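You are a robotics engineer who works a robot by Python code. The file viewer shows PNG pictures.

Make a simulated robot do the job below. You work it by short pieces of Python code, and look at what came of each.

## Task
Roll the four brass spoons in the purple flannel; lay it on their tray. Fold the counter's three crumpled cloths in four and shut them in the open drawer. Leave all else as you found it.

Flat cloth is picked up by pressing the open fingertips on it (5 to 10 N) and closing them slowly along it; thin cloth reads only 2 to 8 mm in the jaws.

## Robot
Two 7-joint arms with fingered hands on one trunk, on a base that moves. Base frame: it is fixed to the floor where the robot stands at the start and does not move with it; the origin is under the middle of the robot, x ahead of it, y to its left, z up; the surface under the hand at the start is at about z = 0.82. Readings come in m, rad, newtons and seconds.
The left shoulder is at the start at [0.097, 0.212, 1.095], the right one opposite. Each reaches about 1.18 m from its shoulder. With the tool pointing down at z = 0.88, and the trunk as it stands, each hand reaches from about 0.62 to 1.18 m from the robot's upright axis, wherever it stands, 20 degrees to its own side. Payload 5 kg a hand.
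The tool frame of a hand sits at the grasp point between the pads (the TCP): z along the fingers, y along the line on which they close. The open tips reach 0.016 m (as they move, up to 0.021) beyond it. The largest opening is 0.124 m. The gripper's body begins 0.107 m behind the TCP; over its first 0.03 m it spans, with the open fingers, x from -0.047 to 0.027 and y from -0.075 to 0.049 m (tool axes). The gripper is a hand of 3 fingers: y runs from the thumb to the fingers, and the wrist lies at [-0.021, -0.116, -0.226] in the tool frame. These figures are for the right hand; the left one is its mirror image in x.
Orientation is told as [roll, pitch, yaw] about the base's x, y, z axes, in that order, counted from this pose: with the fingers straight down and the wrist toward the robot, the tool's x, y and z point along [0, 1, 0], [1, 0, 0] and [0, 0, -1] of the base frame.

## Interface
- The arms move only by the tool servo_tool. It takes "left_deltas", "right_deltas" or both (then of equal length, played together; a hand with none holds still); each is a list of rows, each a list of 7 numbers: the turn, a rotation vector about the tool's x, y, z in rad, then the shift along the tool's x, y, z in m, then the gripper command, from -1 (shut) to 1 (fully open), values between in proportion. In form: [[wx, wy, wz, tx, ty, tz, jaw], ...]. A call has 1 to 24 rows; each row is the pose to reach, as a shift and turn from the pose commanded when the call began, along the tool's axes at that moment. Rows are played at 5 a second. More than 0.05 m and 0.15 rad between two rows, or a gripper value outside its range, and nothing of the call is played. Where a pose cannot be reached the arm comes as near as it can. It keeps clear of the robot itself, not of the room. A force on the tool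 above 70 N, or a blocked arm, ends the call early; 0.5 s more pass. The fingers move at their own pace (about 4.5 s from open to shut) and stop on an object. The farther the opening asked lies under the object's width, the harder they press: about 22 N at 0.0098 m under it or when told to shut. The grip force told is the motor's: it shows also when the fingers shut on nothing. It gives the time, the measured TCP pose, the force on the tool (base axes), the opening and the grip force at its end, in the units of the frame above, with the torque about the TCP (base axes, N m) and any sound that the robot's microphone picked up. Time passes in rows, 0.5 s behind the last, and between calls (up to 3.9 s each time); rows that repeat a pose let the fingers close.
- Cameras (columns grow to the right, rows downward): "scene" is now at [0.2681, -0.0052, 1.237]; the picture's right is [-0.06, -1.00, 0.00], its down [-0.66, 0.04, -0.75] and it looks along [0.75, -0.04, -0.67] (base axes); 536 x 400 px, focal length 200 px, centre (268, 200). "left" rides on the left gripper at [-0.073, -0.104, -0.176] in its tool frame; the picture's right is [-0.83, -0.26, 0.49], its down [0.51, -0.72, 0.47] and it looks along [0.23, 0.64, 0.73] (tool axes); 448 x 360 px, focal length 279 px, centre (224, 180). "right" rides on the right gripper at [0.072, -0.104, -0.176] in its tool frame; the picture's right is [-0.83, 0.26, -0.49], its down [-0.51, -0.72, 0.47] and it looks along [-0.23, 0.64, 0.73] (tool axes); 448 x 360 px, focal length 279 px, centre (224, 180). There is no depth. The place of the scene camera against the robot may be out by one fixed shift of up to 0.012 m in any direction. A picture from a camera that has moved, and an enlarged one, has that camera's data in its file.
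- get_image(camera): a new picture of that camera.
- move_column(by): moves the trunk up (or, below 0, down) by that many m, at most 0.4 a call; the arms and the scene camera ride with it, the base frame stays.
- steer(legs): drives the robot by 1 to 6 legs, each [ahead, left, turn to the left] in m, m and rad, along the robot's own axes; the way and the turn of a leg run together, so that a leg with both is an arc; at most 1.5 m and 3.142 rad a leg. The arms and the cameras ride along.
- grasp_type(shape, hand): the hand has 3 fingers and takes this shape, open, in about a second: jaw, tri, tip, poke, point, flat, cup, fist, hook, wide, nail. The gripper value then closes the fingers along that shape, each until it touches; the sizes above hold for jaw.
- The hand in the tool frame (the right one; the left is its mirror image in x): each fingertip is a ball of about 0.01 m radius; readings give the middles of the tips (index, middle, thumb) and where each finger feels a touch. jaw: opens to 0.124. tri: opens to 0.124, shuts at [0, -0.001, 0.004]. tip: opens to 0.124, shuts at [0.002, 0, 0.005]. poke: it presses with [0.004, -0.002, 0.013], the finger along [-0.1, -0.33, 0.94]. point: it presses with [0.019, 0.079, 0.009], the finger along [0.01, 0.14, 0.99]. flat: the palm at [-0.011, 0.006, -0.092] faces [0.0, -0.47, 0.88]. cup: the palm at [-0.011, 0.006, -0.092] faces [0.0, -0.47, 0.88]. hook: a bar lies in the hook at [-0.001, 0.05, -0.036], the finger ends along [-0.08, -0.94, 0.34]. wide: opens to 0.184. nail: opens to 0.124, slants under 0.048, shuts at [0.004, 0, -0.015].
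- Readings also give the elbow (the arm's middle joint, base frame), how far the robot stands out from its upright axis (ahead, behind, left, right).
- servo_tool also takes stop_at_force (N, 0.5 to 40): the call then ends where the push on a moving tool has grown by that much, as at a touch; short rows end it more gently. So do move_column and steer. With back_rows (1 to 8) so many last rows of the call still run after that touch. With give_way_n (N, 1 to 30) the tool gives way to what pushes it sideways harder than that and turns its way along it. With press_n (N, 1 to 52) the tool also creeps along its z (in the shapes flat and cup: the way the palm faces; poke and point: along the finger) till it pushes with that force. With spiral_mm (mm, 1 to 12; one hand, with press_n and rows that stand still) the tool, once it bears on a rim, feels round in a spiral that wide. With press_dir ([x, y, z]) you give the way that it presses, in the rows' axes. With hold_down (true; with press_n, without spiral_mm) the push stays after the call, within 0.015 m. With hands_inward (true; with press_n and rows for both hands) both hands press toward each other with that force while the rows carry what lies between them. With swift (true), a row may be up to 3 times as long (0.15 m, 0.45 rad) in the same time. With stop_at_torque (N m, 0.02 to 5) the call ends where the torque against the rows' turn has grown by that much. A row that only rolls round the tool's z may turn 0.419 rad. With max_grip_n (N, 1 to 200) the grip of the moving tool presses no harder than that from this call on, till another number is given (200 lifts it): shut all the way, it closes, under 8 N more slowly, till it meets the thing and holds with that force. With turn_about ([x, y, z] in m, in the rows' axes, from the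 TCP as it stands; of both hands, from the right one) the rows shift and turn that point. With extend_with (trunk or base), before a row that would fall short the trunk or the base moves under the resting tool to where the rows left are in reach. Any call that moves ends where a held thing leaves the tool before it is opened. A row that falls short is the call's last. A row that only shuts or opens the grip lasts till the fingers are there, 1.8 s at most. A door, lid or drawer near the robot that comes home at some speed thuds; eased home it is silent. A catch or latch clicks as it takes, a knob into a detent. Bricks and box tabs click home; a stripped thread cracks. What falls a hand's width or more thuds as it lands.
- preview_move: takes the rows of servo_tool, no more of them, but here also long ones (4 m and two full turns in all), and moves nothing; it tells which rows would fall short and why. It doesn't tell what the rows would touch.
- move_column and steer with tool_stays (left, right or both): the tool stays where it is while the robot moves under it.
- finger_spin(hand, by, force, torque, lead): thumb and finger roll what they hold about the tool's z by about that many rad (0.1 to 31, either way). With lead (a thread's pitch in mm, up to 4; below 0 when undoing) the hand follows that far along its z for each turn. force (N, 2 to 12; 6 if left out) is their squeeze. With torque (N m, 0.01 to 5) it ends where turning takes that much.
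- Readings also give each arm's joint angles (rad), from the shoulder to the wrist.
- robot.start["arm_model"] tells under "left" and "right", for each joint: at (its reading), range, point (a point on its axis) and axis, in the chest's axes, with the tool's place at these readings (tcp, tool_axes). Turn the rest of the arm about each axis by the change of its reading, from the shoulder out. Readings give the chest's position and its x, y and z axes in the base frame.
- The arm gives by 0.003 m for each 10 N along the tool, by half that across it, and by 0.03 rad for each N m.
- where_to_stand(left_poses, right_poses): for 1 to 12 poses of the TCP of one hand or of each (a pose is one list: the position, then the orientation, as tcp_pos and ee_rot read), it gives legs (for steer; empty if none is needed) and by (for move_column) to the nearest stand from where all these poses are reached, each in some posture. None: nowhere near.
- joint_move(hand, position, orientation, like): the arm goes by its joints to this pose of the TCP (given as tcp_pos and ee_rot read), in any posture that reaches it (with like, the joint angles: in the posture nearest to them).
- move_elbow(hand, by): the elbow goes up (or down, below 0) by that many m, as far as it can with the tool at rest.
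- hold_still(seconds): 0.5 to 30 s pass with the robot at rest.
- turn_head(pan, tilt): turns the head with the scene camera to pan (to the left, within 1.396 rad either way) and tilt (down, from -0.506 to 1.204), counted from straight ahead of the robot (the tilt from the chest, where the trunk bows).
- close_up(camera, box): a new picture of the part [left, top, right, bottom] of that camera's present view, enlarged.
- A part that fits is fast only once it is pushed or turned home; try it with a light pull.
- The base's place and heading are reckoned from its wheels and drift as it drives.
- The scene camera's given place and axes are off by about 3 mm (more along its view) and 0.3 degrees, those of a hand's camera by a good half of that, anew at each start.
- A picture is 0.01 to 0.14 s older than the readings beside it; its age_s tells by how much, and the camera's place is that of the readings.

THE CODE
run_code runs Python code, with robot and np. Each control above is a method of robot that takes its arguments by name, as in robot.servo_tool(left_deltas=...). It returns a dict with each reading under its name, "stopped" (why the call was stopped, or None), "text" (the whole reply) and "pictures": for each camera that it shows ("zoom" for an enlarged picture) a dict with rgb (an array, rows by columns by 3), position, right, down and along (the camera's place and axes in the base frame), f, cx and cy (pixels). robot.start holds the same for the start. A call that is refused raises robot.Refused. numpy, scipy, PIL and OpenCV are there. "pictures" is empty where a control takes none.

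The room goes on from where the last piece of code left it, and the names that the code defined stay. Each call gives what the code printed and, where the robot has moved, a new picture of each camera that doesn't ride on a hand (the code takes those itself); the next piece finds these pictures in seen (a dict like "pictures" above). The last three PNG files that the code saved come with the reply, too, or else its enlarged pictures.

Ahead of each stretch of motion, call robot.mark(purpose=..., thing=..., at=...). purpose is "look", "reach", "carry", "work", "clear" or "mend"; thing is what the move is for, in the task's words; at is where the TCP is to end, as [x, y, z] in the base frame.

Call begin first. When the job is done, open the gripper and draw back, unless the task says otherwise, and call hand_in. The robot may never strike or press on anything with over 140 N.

Request:
begin()

```text
The code runs in /workdir/runs/start0.
time: 0.0
left_tcp_pos: [0.6151, 0.3131, 0.949]
left_ee_rot: [0.0, 0.005, 0.002]
left_contact_force: [0.0, 0.0, 0.0]
left_ft_torque: [0.0, 0.0, 0.0]
left_width: 0.1238
left_finger_force: 0.1
left_shape: jaw
left_fingertips: [[-0.0089, 0.0707, 0.0039], [0.0161, 0.072, 0.0045], [-0.0003, -0.0725, 0.0027]]
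left_joint angles: [1.316, 1.089, -0.311, 2.334, 1.052, -1.731, 0.81]
left_elbow: [0.2709, 0.631, 0.9379]
right_tcp_pos: [0.7434, -0.2172, 0.9387]
right_ee_rot: [-0.002, 0.004, 0.005]
right_contact_force: [0.0, 0.0, 0.0]
right_ft_torque: [0.0, 0.0, 0.0]
right_width: 0.1238
right_finger_force: 0.1
right_shape: jaw
right_fingertips: [[0.0092, 0.0702, 0.0033], [-0.0159, 0.0722, 0.0051], [-0.0001, -0.072, 0.0022]]
right_joint angles: [1.745, 0.89, -0.846, 2.059, -2.204, 1.646, -2.246]
right_elbow: [0.3979, -0.5669, 0.9761]
trunk travel left (down, up): [-0.284, 0.28]
robot x, y, heading: [-0.0019, -0.0016, 0.0]
stands out: [0.84, 0.3, 0.73, 0.66]
chest position: [0.0811, -0.0002, 1.1065]
chest axes: [[0.8116, 0.0, -0.5841], [0.0, 1.0, 0.0], [0.5841, 0.0, 0.8116]]
head pan, tilt: [-0.056, 0.728]
at 0 s; pictures: scene
```

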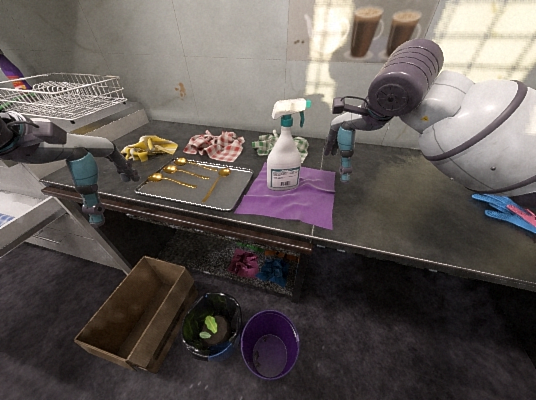

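```python
from PIL import Image
import json
print(robot.start.keys())
print({k:(v if k!='pictures' else None) for k,v in robot.start.items() if k not in('text',)})
def save(p,name,scale=1):
    im=Image.fromarray(np.asarray(p['rgb']).astype(np.uint8))
    if scale!=1: im=im.resize((int(im.width*scale),int(im.height*scale)),Image.LANCZOS)
    im.save(name)
r=robot.get_image(camera='scene'); p=r['pictures']['scene']; S0=p
print({k:v for k,v in p.items() if k!='rgb'})
save(p,'s.png',2.5)
z=robot.close_up(camera='scene',box=[110,90,350,250])['pictures']['zoom']; print({k:v for k,v in z.items() if k!='rgb'}, z['rgb'].shape); save(z,'z.png',2)
```

```text
dict_keys(['stopped', 'text', 'time', 'left_tcp_pos', 'left_ee_rot', 'left_contact_force', 'left_ft_torque', 'left_width', 'left_finger_force', 'left_shape', 'left_fingertips', 'left_joint angles', 'left_elbow', 'right_tcp_pos', 'right_ee_rot', 'right_contact_force', 'right_ft_torque', 'right_width', 'right_finger_force', 'right_shape', 'right_fingertips', 'right_joint angles', 'right_elbow', 'trunk travel left (down, up)', 'robot x, y, heading', 'stands out', 'chest position', 'chest axes', 'head pan, tilt', 'pictures', 'arm_model'])
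{'stopped': None, 'time': 0.0, 'left_tcp_pos': [0.6151, 0.3131, 0.949], 'left_ee_rot': [0.0, 0.005, 0.002], 'left_contact_force': [0.0, 0.0, 0.0], 'left_ft_torque': [0.0, 0.0, 0.0], 'left_width': 0.1238, 'left_finger_force': 0.1, 'left_shape': 'jaw', 'left_fingertips': [[-0.0089, 0.0707, 0.0039], [0.0161, 0.072, 0.0045], [-0.0003, -0.0725, 0.0027]], 'left_joint angles': [1.316, 1.089, -0.311, 2.334, 1.052, -1.731, 0.81], 'left_elbow': [0.2709, 0.631, 0.9379], 'right_tcp_pos': [0.7434, -0.2172, 0.9387], 'right_ee_rot': [-0.002, 0.004, 0.005], 'right_contact_force': [0.0, 0.0, 0.0], 'right_ft_torque': [0.0, 0.0, 0.0], 'right_width': 0.1238, 'right_finger_force': 0.1, 'right_shape': 'jaw', 'right_fingertips': [[0.0092, 0.0702, 0.0033], [-0.0159, 0.0722, 0.0051], [-0.0001, -0.072, 0.0022]], 'right_joint angles': [1.745, 0.89, -0.846, 2.059, -2.204, 1.646, -2.246], 'right_elbow': [0.3979, -0.5669, 0.9761], 'trunk travel left (down, up)': [-0.284, 0.28], 'robot x, y, heading': [-0.0019, -0.0016, 0.0], 'stands out': [0.84, 0.3, 0.73, 0.66], 'chest position': [0.0811, -0.0002, 1.1065], 'chest axes': [[0.8116, 0.0, -0.5841], [0.0, 1.0, 0.0], [0.5841, 0.0, 0.8116]], 'head pan, tilt': [-0.056, 0.728], 'pictures': None, 'arm_model': {'left': {'at': [1.3158, 1.08909, -0.31067, 2.33351, 1.05331, -1.73172, 0.80948], 'range': [[-1.15192, 2.96706], [-0.40143, 2.56563], [-2.56563, 2.56563], [0.03491, 2.51327], [-2.86234, 2.86234], [-2.00713, 2.00713], [-3.00197, 3.00197]], 'point': [[0.02, 0.1279, 0.0], [0.02, 0.2117, 0.0], [0.0843, 0.3389, -0.0168], [0.2525, 0.6306, -0.0253], [0.2842, 0.5491, 0.0914], [0.3002, 0.3345, 0.3008], [0.3527, 0.3346, 0.2842]], 'axis': [[0.0, -1.0, 0.0], [0.2523, 0.0, 0.9676], [-0.4483, -0.8862, 0.1169], [0.7393, -0.4412, -0.5087], [-0.0535, 0.7146, -0.6975], [-0.2175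, -0.69, -0.6903], [-0.9534, -0.0012, 0.3016]], 'slides': [False, False, False, False, False, False, False], 'tcp': [0.5254, 0.3134, 0.1843], 'tool_axes': [[-0.0012, 1.0, 0.0001], [0.8147, 0.0009, 0.5799], [0.5799, 0.0008, -0.8147]]}, 'right': {'at': [1.74568, 0.89047, -0.84596, 2.05879, -2.2047, 1.64515, -2.24694], 'range': [[-1.15192, 2.96706], [-0.40143, 2.56563], [-2.56563, 2.56563], [0.03491, 2.51327], [-2.86234, 2.86234], [-2.00713, 2.00713], [-3.00197, 3.00197]], 'point': [[0.02, -0.128, 0.0], [0.02, -0.2117, 0.0], [0.1089, -0.3233, 0.0157], [0.3328, -0.5667, 0.0794], [0.3762, -0.4732, 0.1825], [0.4104, -0.2388, 0.3671], [0.4629, -0.2387, 0.3506]], 'axis': [[0.0, -1.0, 0.0], [0.174, 0.0, -0.9847], [0.6195, -0.7774, 0.1094], [-0.6378, -0.4171, 0.6475], [0.1138, 0.7804, 0.6148], [-0.236, 0.6224, -0.7463], [0.9539, 0.002, -0.3]], 'slides': [False, False, False, False, False, False, False], 'tcp': [0.6356, -0.2172, 0.2509], 'tool_axes': [[-0.0032, 1.0, -0.0036], [0.8137, 0.0047, 0.5813], [0.5813, -0.001, -0.8137]]}}}
{'position': array([ 0.2681, -0.0052,  1.237 ]), 'right': array([-0.056 , -0.9984,  0.    ]), 'down': array([-0.6643,  0.0372, -0.7465]), 'along': array([ 0.7453, -0.0418, -0.6654]), 'f': 199.9, 'cx': 268.0, 'cy': 200.0, 'age_s': 0.043}
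{'position': array([ 0.2681, -0.0052,  1.237 ]), 'right': array([-0.056 , -0.9984,  0.    ]), 'down': array([-0.6643,  0.0372, -0.7465]), 'along': array([ 0.7453, -0.0418, -0.6654]), 'f': 446.4, 'cx': 352.9, 'cy': 267.0, 'age_s': 0.043} (400, 536, 3)
at 0 s; pictures: s.png, z.png
```

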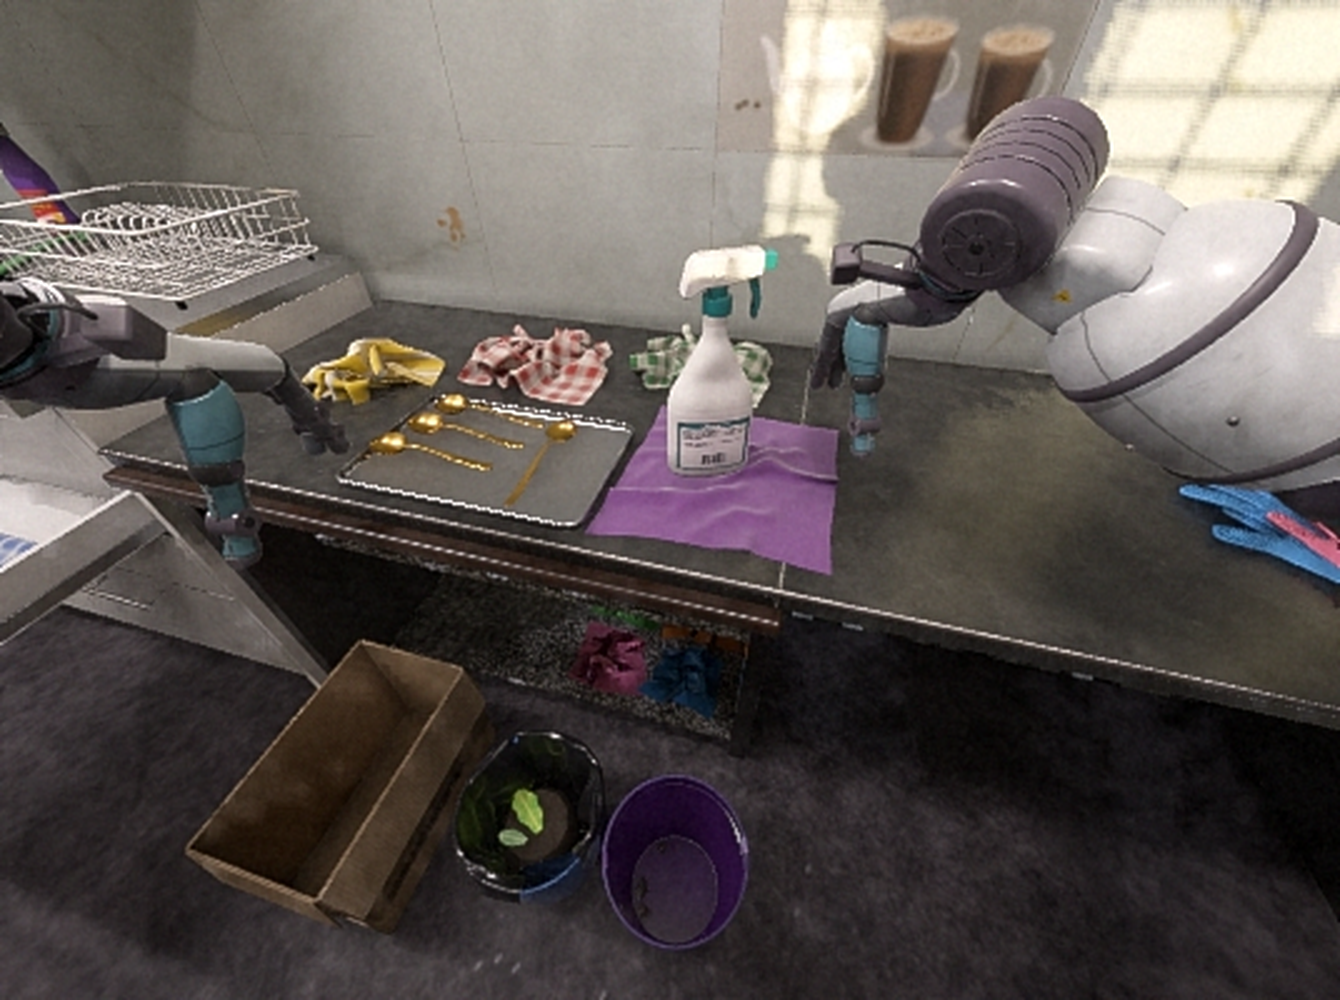

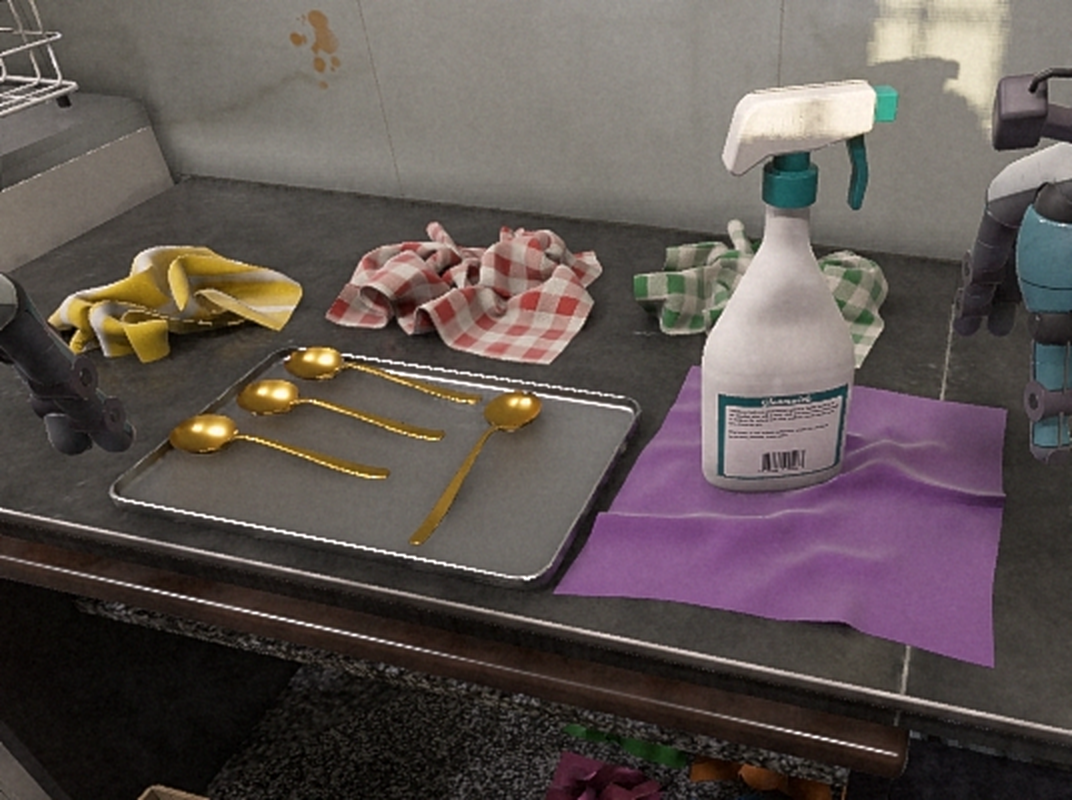

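```python
L0=robot.get_image(camera='left')['pictures']['left']; R0=robot.get_image(camera='right')['pictures']['right']
save(L0,'l.png',2); save(R0,'r.png',2)
z=robot.close_up(camera='scene',box=[0,130,200,330])['pictures']['zoom']; save(z,'z.png',2)
for p in (L0,R0): print({k:v for k,v in p.items() if k!='rgb'})
```

```text
{'position': array([0.5116, 0.2403, 1.126 ]), 'right': array([-0.2638, -0.8302, -0.4912]), 'down': array([-0.7238,  0.5069, -0.4681]), 'along': array([ 0.6376,  0.232 , -0.7346]), 'f': 278.9, 'cx': 224.0, 'cy': 180.0, 'age_s': 0.022}
{'position': array([ 0.6397, -0.1454,  1.1147]), 'right': array([ 0.2665, -0.8282,  0.4931]), 'down': array([-0.7209, -0.5109, -0.4683]), 'along': array([ 0.6398, -0.2307, -0.7331]), 'f': 278.9, 'cx': 224.0, 'cy': 180.0, 'age_s': 0.046}
at 0 s; pictures: l.png, r.png, z.png
```

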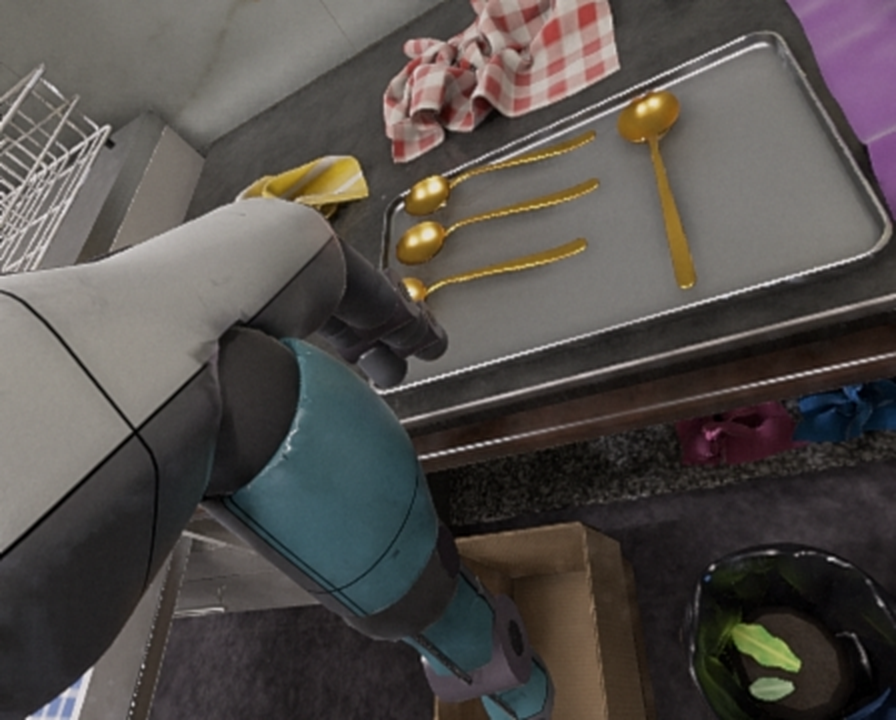

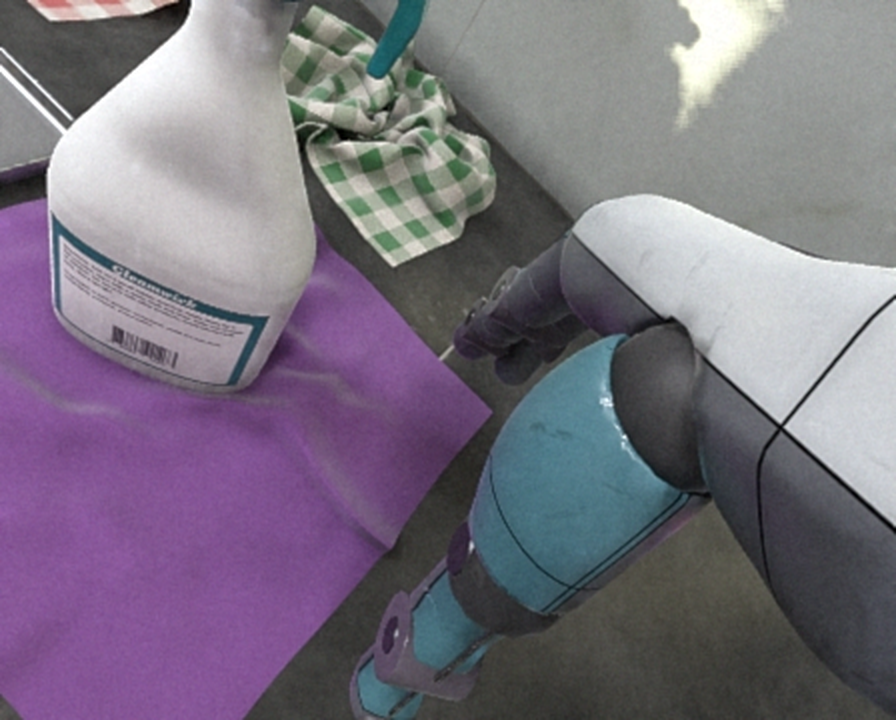

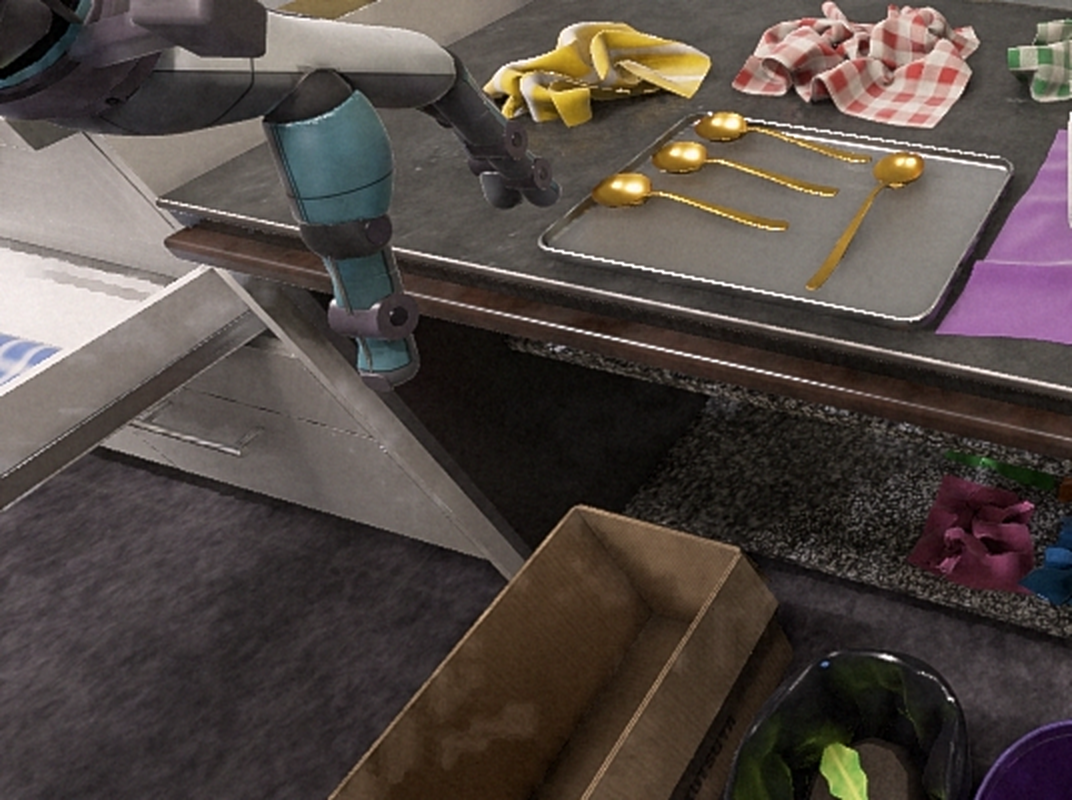

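```python
def ray(p,u,v):
    d=np.array(p['along'])+np.array(p['right'])*(u-p['cx'])/p['f']+np.array(p['down'])*(v-p['cy'])/p['f']
    return d/np.linalg.norm(d)
def bp(p,u,v,z=0.82):
    d=ray(p,u,v); o=np.array(p['position']); return o+d*(z-o[2])/d[2]
def proj(p,X):
    d=np.array(X)-np.array(p['position']); a=d@np.array(p['along'])
    return np.array([p['cx']+p['f']*(d@np.array(p['right']))/a, p['cy']+p['f']*(d@np.array(p['down']))/a])
def tri(obs):
    A=np.zeros((3,3));b=np.zeros(3)
    for p,u,v in obs:
        d=ray(p,u,v);M=np.eye(3)-np.outer(d,d);A+=M;b+=M@np.array(p['position'])
    X=np.linalg.solve(A,b)
    return X,[np.round(proj(p,X)-[u,v],1) for p,u,v in obs]
np.set_printoptions(precision=4,suppress=True)
Z0=robot.close_up(camera='scene',box=[110,90,350,250])['pictures']['zoom']
for n,(u,v) in dict(fl_nl=(556,594),fl_nr=(993,667),fl_fr=(1007,410),fl_fl=(692,367),tray_nl=(108,495),tray_nr=(540,585),tray_fr=(642,402),tray_fl=(290,345),edge1=(0,510),edge2=(1070,738),back1=(180,177),back2=(940,260),bot_l=(705,480),bot_r=(845,478),bot_f=(770,492)).items():
    print(n,bp(Z0,u/2,v/2))
print(tri([(Z0,1007/2,410/2),(R0,492/2,411/2)]))
print(tri([(Z0,415/2,544/2),(L0,687/2,288/2)]))
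print(tri([(Z0,548/2,363/2),(L0,619/2,68/2)]))
robot.mark(purpose='look',thing='open drawer',at=[0.6151, 0.3131, 0.949])
r=robot.turn_head(pan=0.95,tilt=0.65); print(r['text'])
S1=robot.get_image(camera='scene')['pictures']['scene']; save(S1,'s.png',2.5)
```

```text
fl_nl [0.6819 0.0695 0.82  ]
fl_nr [ 0.6055 -0.1971  0.82  ]
fl_fr [ 0.8759 -0.2901  0.82  ]
fl_fl [ 0.9585 -0.0316  0.82  ]
tray_nl [0.8031 0.4067 0.82  ]
tray_nr [0.6908 0.0806 0.82  ]
tray_fr [0.9048 0.0129 0.82  ]
tray_fl [1.0177 0.3361 0.82  ]
edge1 [0.7898 0.4772 0.82  ]
edge2 [ 0.5528 -0.225   0.82  ]
back1 [1.4546 0.5987 0.82  ]
back2 [ 1.1612 -0.3064  0.82  ]
bot_l [ 0.7962 -0.0342  0.82  ]
bot_r [ 0.7927 -0.1399  0.82  ]
bot_f [ 0.7792 -0.0815  0.82  ]
(array([ 0.878 , -0.287 ,  0.8186]), [array([-2.4,  0.1]), array([2.1, 1.7])])
(array([0.7312, 0.1719, 0.8188]), [array([-1.6,  3. ]), array([-0.1, -3.7])])
(array([0.9744, 0.0979, 0.8142]), [array([-0.3,  2.3]), array([-0.7, -2.4])])
time: 1.7
left_tcp_pos: [0.6151, 0.3132, 0.949]
left_ee_rot: [0.0, 0.005, 0.002]
left_contact_force: [-0.1, 0.0, 0.0]
left_ft_torque: [0.0, -0.01, 0.0]
left_width: 0.1238
left_finger_force: 0.0
left_shape: jaw
left_fingertips: [[-0.0089, 0.0707, 0.0039], [0.0161, 0.072, 0.0045], [-0.0003, -0.0725, 0.0027]]
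left_joint angles: [1.316, 1.089, -0.311, 2.334, 1.052, -1.731, 0.81]
left_elbow: [0.2709, 0.631, 0.9379]
right_tcp_pos: [0.7434, -0.2172, 0.9387]
right_ee_rot: [-0.002, 0.004, 0.005]
right_contact_force: [0.2, 0.1, 0.0]
right_ft_torque: [-0.02, 0.04, -0.01]
right_width: 0.1238
right_finger_force: 0.0
right_shape: jaw
right_fingertips: [[0.0092, 0.0702, 0.0033], [-0.0159, 0.0722, 0.0051], [-0.0001, -0.072, 0.0022]]
right_joint angles: [1.745, 0.89, -0.846, 2.059, -2.204, 1.646, -2.246]
right_elbow: [0.3979, -0.5669, 0.9761]
trunk travel left (down, up): [-0.284, 0.28]
robot x, y, heading: [-0.0019, -0.0016, 0.0]
stands out: [0.84, 0.3, 0.73, 0.66]
chest position: [0.0811, -0.0002, 1.1065]
chest axes: [[0.8116, 0.0, -0.5841], [0.0, 1.0, 0.0], [0.5841, 0.0, 0.8116]]
head pan, tilt: [0.949, 0.648]
at 2 s; pictures: scene, s.png
```

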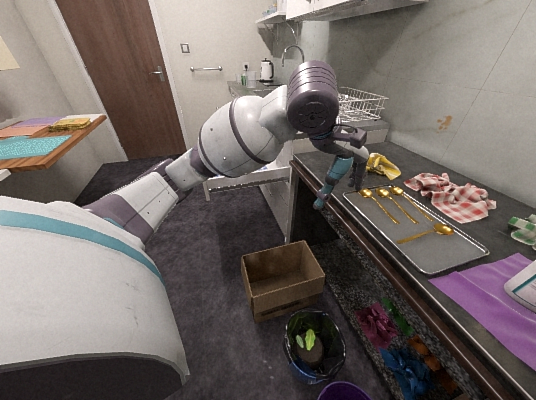

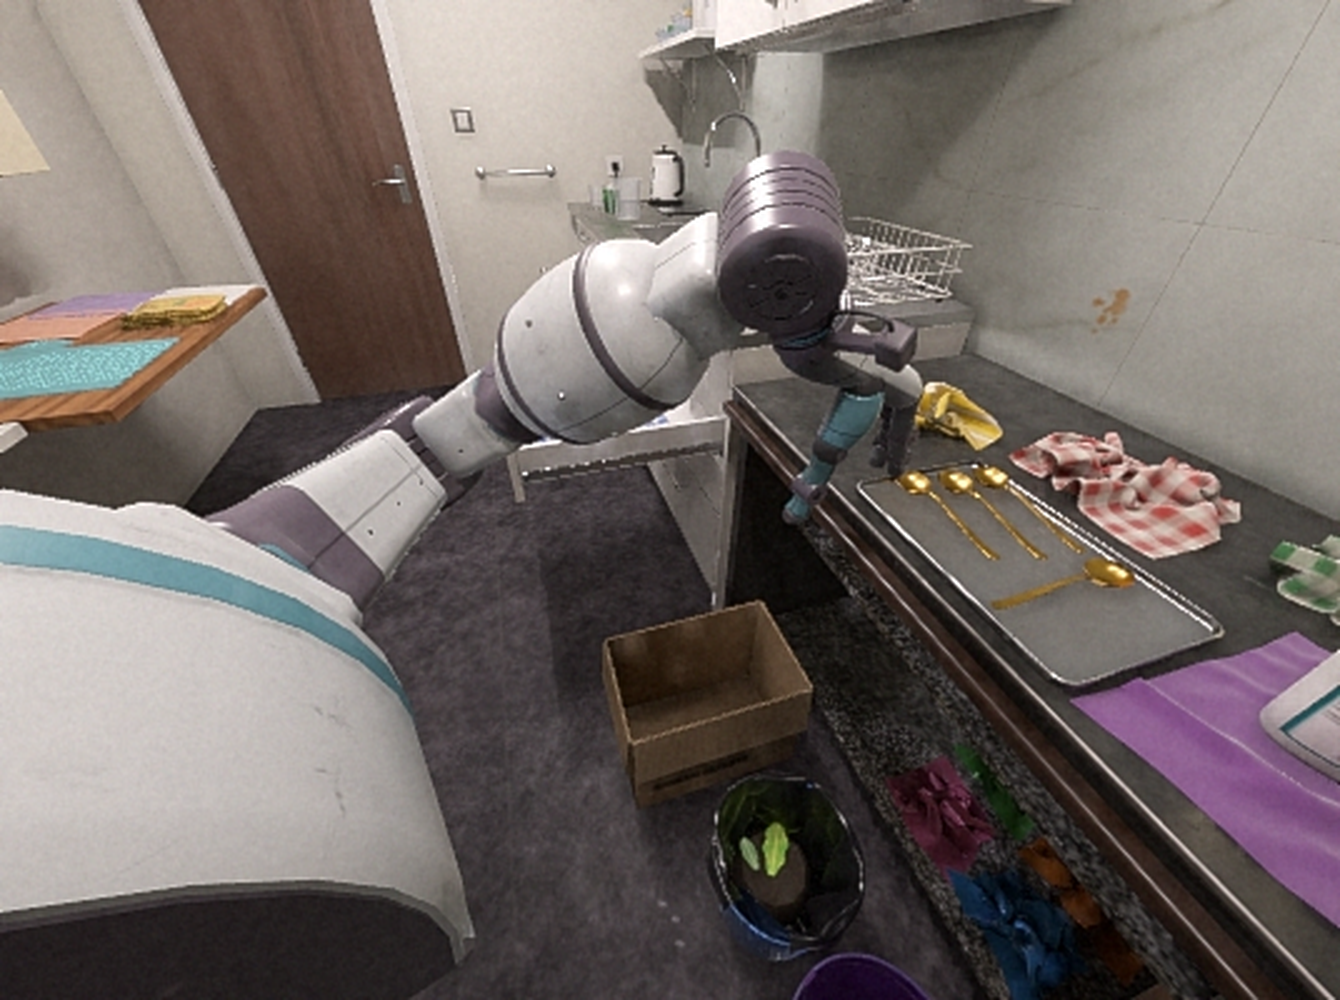

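```python
ZD=robot.close_up(camera='scene',box=[185,120,335,232])['pictures']['zoom']; save(ZD,'zd.png',2)
ZT=robot.close_up(camera='scene',box=[330,130,536,290])['pictures']['zoom']; save(ZT,'zt.png',2)
robot.mark(purpose='look',thing='free counter',at=[0.7434, -0.2172, 0.9387])
r=robot.turn_head(pan=-0.65,tilt=0.7)
S2=robot.get_image(camera='scene')['pictures']['scene']; save(S2,'s.png',2.5)
```

```text
at 4 s; pictures: scene, zd.png, zt.png, s.png
```

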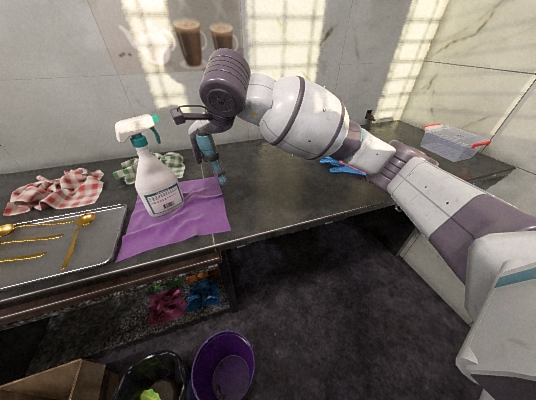

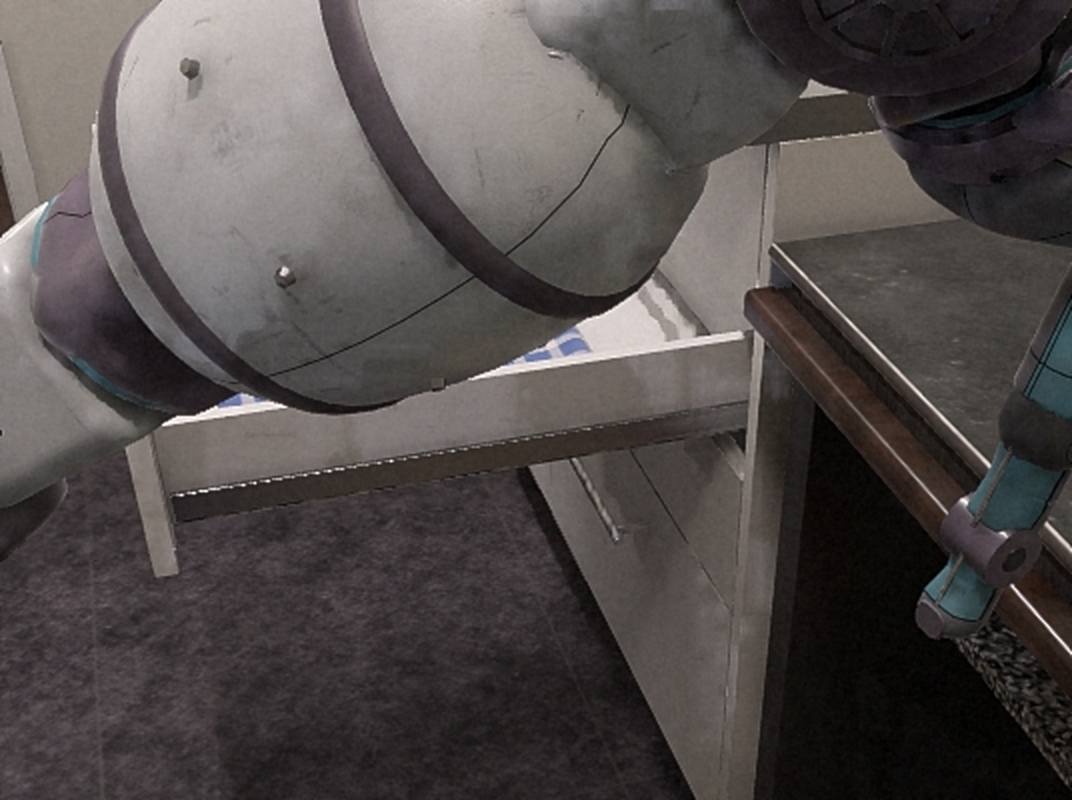

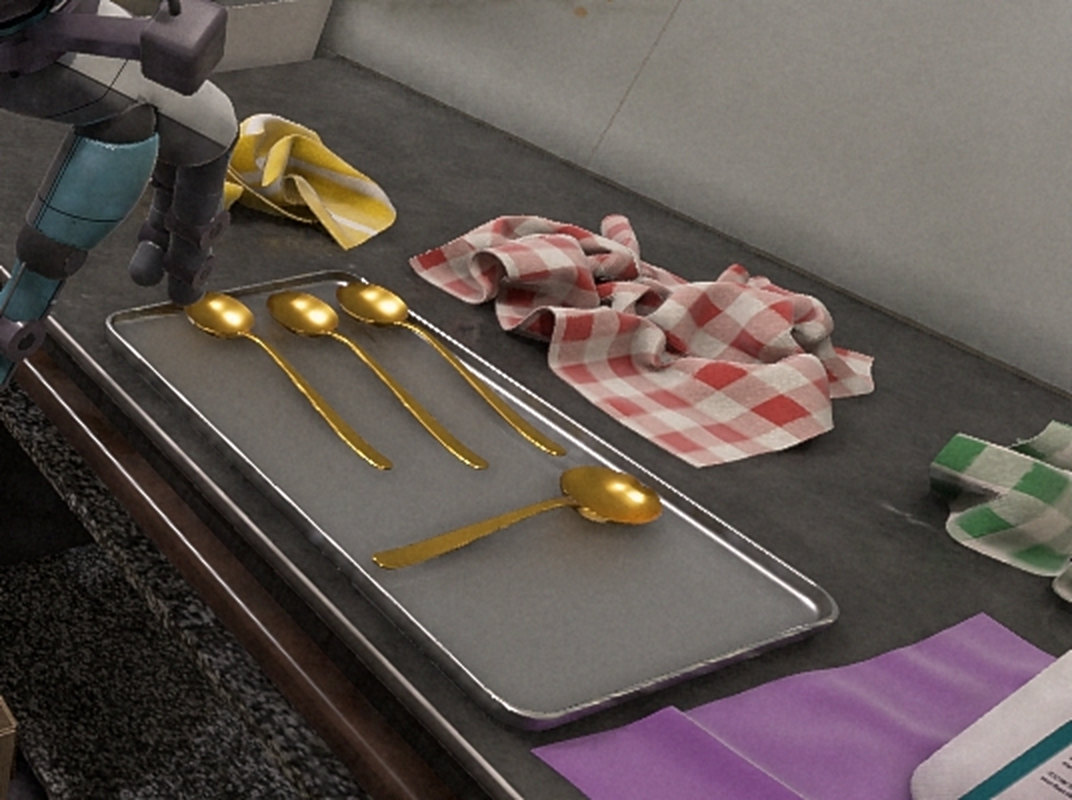

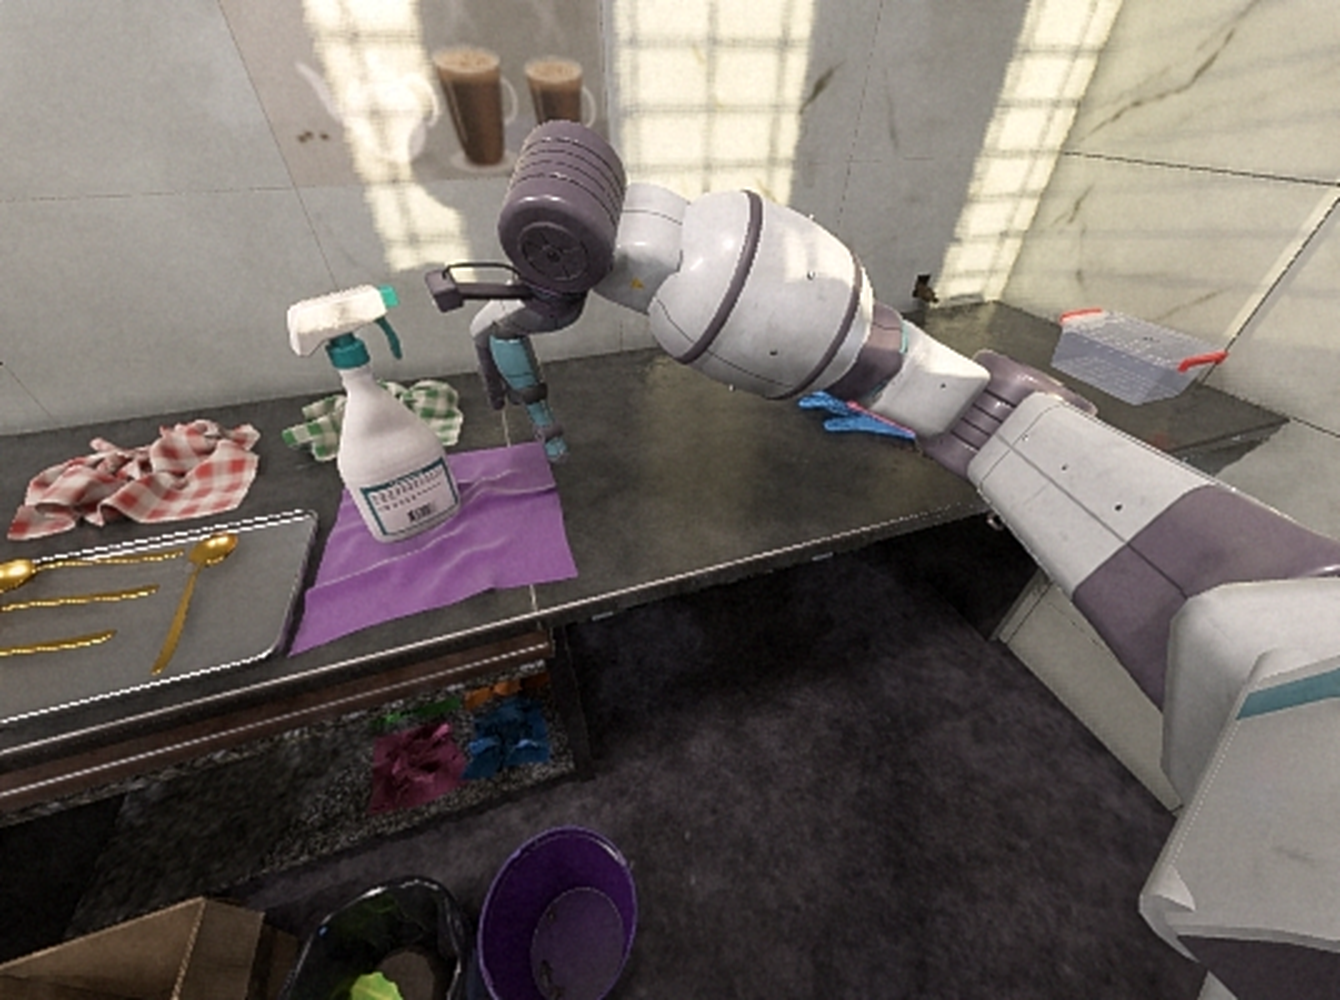

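```python
import cv2
from PIL import ImageDraw
def topview(p,x0,x1,y0,y1,z=0.82,res=0.001,ang=0.0,grid=0.05,name=None,org=(0,0)):
    # frame rotated by ang about z ; image up = +a, left=+b
    A=np.arange(x1,x0,-res);B=np.arange(y1,y0,-res)
    aa,bb=np.meshgrid(A,B,indexing='ij')
    c,s=np.cos(ang),np.sin(ang)
    X=np.stack([org[0]+c*aa-s*bb,org[1]+s*aa+c*bb,np.full_like(aa,z)],-1)-np.array(p['position'])
    al=X@np.array(p['along'])
    u=p['cx']+p['f']*(X@np.array(p['right']))/al-0.5; v=p['cy']+p['f']*(X@np.array(p['down']))/al-0.5
    u[al<0.01]=-10
    im=cv2.remap(np.asarray(p['rgb']).astype(np.uint8),u.astype(np.float32),v.astype(np.float32),cv2.INTER_CUBIC)
    raw=im.copy()
    if name:
        I=Image.fromarray(im);d=ImageDraw.Draw(I,'RGBA')
        if grid:
            for g in np.arange(np.ceil(x0/grid),x1/grid):
                yy=(x1-g*grid)/res; d.line([(0,yy),(I.width,yy)],fill=(0,255,255,60)); d.text((2,yy-11),'%.2f'%(g*grid),fill=(255,255,0,255))
            for g in np.arange(np.ceil(y0/grid),y1/grid):
                xx=(y1-g*grid)/res; d.line([(xx,0),(xx,I.height)],fill=(0,255,255,60)); d.text((xx+2,2),'%.2f'%(g*grid),fill=(255,255,0,255))
        I.save(name)
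    return raw
e1=bp(Z0,0,255);e2=bp(Z0,535,369); TH=np.arctan2(*(e1-e2)[[1,0]])-np.pi/2; print(TH)
topview(S0,0.5,1.35,-0.7,1.1,res=0.0013,ang=TH,grid=0.1,name='t1.png')
topview(S2,0.5,1.35,-1.2,0.6,res=0.0013,ang=TH,grid=0.1,name='t2.png')
topview(S0,0.1,1.2,-0.5,1.3,z=0.0,res=0.0015,ang=TH,grid=0.1,name='t3.png')
```

```text
-0.325640493664213
at 4 s; pictures: t1.png, t2.png, t3.png
```

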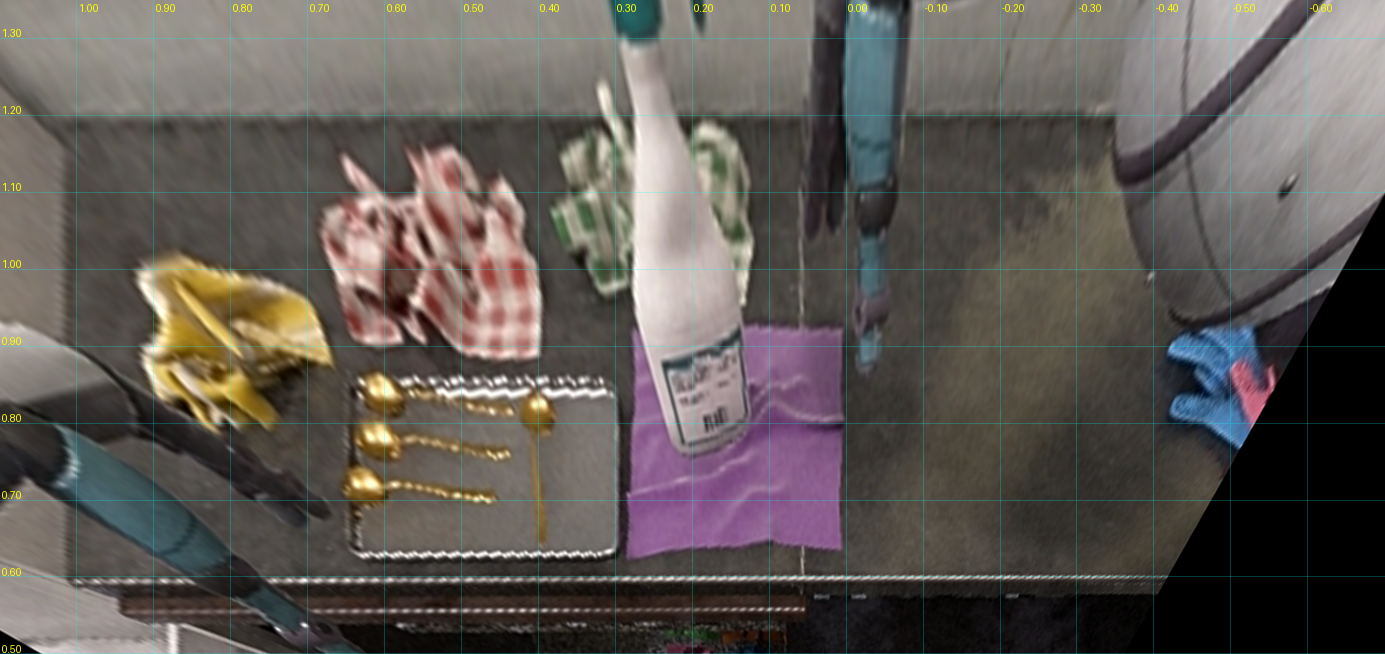

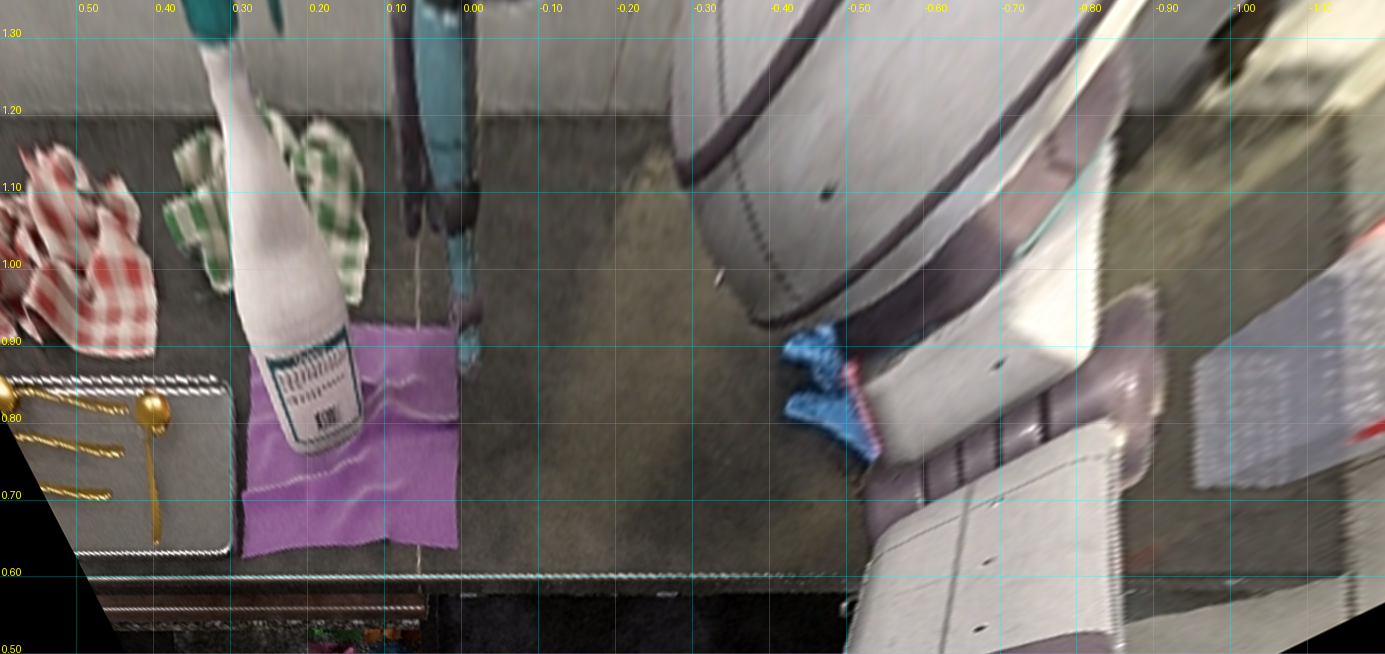

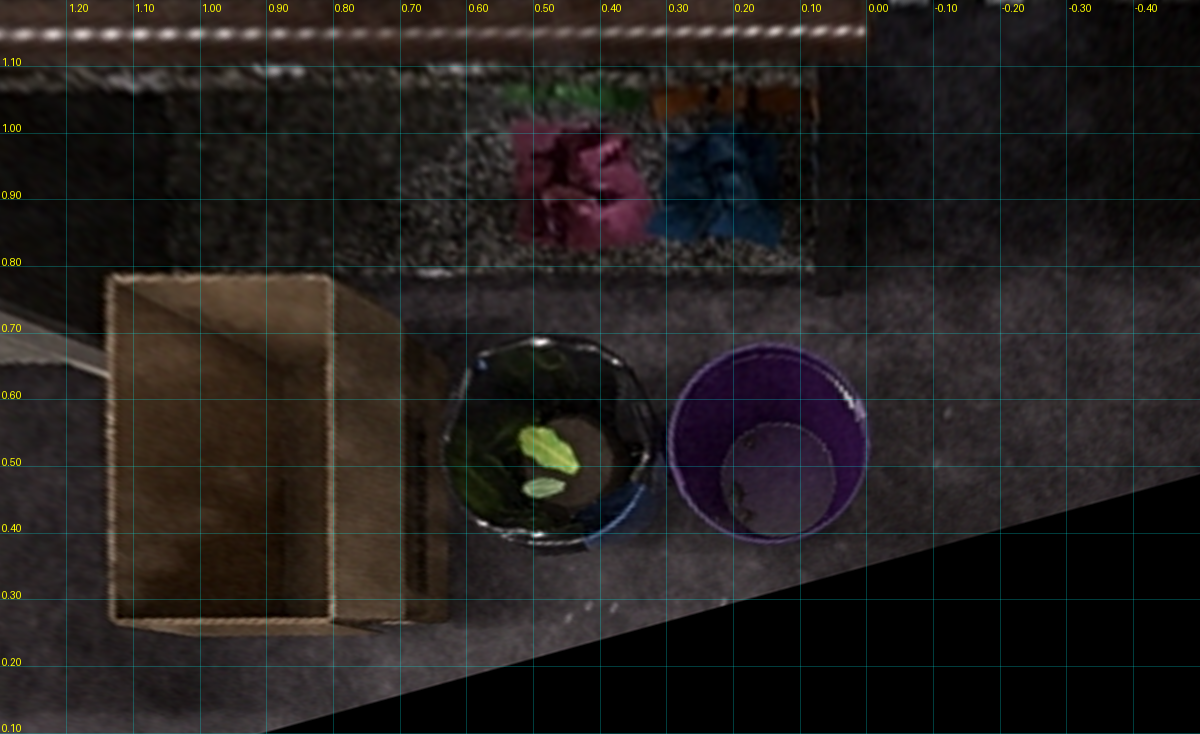

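```python
from scipy.spatial.transform import Rotation as Rot, Slerp
RT0=np.array([[0,1,0],[1,0,0],[0,0,-1]],float).T
def Rz(t): return Rot.from_euler('z',t).as_matrix()
def e2R(e): return Rot.from_euler('xyz',e).as_matrix()@RT0
def R2e(R): return Rot.from_matrix(R@RT0.T).as_euler('xyz')
def W(c): return Rz(TH)@np.array(c,float)       # counter -> base
def C(w): return Rz(-TH)@np.array(w,float)      # base -> counter
def RC(yaw=0,pitch=0,roll=0):  # degrees; yaw in counter frame; pitch>0: fingers point back toward the wrist side
    return Rz(TH+np.radians(yaw))@Rot.from_euler('y',np.radians(pitch)).as_matrix()@Rot.from_euler('x',np.radians(roll)).as_matrix()@RT0
ST=dict(r); JAW={'left':1.0,'right':1.0}
def upd(r):
    global ST
    for k,v in r.items():
        if k not in('pictures',): ST[k]=v
    return r
def pose(h): return np.array(ST[h+'_tcp_pos']),e2R(ST[h+'_ee_rot'])
def show(r=None,hands=('left','right')):
    r=r or ST
    print('t',r.get('time'),'stopped',r.get('stopped'))
    for h in hands:
        R=Rz(-TH)@e2R(ST[h+'_ee_rot'])
        print(' ',h,'c',C(ST[h+'_tcp_pos']),'rpy',np.round(np.degrees(R2e(R)),1),'F',np.round(C(ST[h+'_contact_force']),1),'w',ST[h+'_width'],'g',ST[h+'_finger_force'],'elb',np.round(C(ST[h+'_elbow']),2),'q',np.round(ST[h+'_joint angles'],2))
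    known=('time','left_','right_','trunk travel','robot x','stands out','chest ','head pan')
    for l in r.get('text','').split('\n'):
        if l and (not l.startswith(known) or 'touch' in l): print('  >',l)
def base_c():
    x,y,h=ST['robot x, y, heading']; c=C([x,y,0]); return np.array([c[0],c[1],h-TH])
def cam(n): return robot.get_image(camera=n)['pictures'][n]
def zoom(n,box): return robot.close_up(camera=n,box=[float(x) for x in box])['pictures']['zoom']
def bpc(p,u,v,z=0.82): return C(bp(p,u,v,z))
def pc(p,c): return proj(p,W(c))
def zoom_at(n,p,c,half):
    u,v=pc(p,c); H,Wd=p['rgb'].shape[:2]; hv=half*H/Wd
    u=min(max(u,half),Wd-half); v=min(max(v,hv),H-hv)
    return zoom(n,[round(u-half),round(v-hv),round(u+half),round(v+hv)])
def tv(p,a0,a1,b0,b1,name,z=0.82,res=0.0007,grid=0.05): return topview(p,a0,a1,b0,b1,z=z,res=res,ang=TH,grid=grid,name=name)
# bottle geometry
for n,o in dict(collar=[(Z0,790/2,185/2),(S2,348/2.5,352/2.5)],nozzle=[(Z0,897/2,104/2),(S2,397/2.5,295/2.5)],trig=[(Z0,857/2,208/2),(R0,376/2,76/2),(S2,399/2.5,357/2.5)]).items():
    X,e=tri(o); print(n,C(X),e)
def pl(c,R): return list(W(c))+list(R2e(R))
print(robot.where_to_stand(right_poses=[pl([0.8,0.185,1.03],RC(20)),pl([1.08,-0.35,1.05],RC(0))])['text'])
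```

```text
collar [0.8023 0.1781 1.0334] [array([ 0.1, -1.2]), array([0.2, 0.6])]
nozzle [0.8281 0.1219 1.0758] [array([-0. , -0.1]), array([0. , 0.1])]
trig [0.7861 0.1333 1.0294] [array([ 0.8, -0.8]), array([0.5, 1.3]), array([-0.5,  0.3])]
legs: [[0.075, -0.075, 0.0]]
by: 0.0
at 4 s; pictures: scene
```

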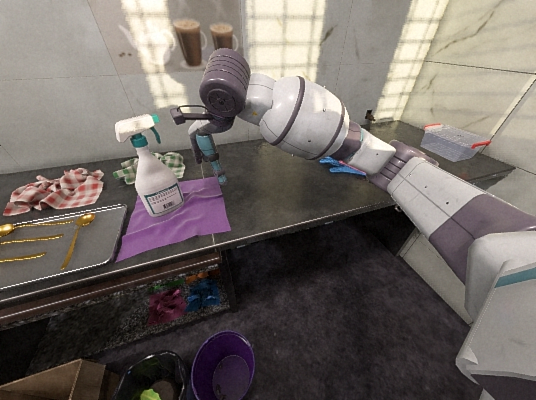

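```python
def reach(stand,left=None,right=None):
    # stand=(a,b,yaw_deg) in counter frame; poses (c,R)
    x,y,h=ST['robot x, y, heading']; s=W([stand[0],stand[1],0]); hs=TH+np.radians(stand[2])
    def f(L):
        out=[]
        for c,R in L:
            p=Rz(h-hs)@(W(c)-s)+np.array([x,y,0]); out.append([float(v) for v in list(p)+list(R2e(Rz(h-hs)@R))])
        return out
    kw={}
    if left: kw['left_poses']=f(left)
    if right: kw['right_poses']=f(right)
    return robot.where_to_stand(**kw)['text'].replace('\n',' ')
for st in [(-0.03,0.05,0),(-0.03,0.12,0)]:
    print(st)
    for n,kw in dict(bot=dict(right=[([0.8,0.18,1.03],RC(20))]),park=dict(right=[([1.08,-0.28,1.06],RC(0))]),park2=dict(right=[([1.1,-0.33,1.06],RC(-15))]),
       nearR=dict(right=[([0.65,0.03,0.83],RC(0))]),nearR2=dict(right=[([0.65,0.14,0.83],RC(0))]),nearL=dict(left=[([0.65,0.26,0.83],RC(0))]),nearL2=dict(left=[([0.65,0.14,0.83],RC(0))]),
       sp4=dict(left=[([0.72,0.40,0.83],RC(-90))]),pitchp=dict(right=[([0.72,0.14,0.84],RC(0,45))]),pitchm=dict(right=[([0.72,0.14,0.84],RC(0,-35))])).items():
        print('  ',n,reach(st,**kw))
```

```text
(-0.03, 0.05, 0)
   bot legs: [] by: 0.0
   park legs: [[0.225, -0.3, 0.0]] by: 0.0
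   park2 legs: [[0.225, -0.3, 0.0]] by: 0.0
   nearR legs: [] by: 0.0
   nearR2 legs: [] by: 0.0
   nearL legs: [] by: 0.0
   nearL2 legs: [] by: 0.0
   sp4 legs: [] by: 0.0
   pitchp legs: [[0.075, 0.0, 0.0]] by: 0.0
   pitchm legs: [] by: 0.0
(-0.03, 0.12, 0)
   bot legs: [] by: 0.0
   park legs: [[0.225, -0.3, 0.0]] by: 0.0
   park2 legs: [[0.225, -0.3, 0.0]] by: 0.0
   nearR legs: [] by: 0.0
   nearR2 legs: [] by: 0.0
   nearL legs: [] by: 0.0
   nearL2 legs: [] by: 0.0
   sp4 legs: [] by: 0.0
   pitchp legs: [] by: -0.1
   pitchm legs: [] by: 0.0
at 4 s; pictures: scene
```

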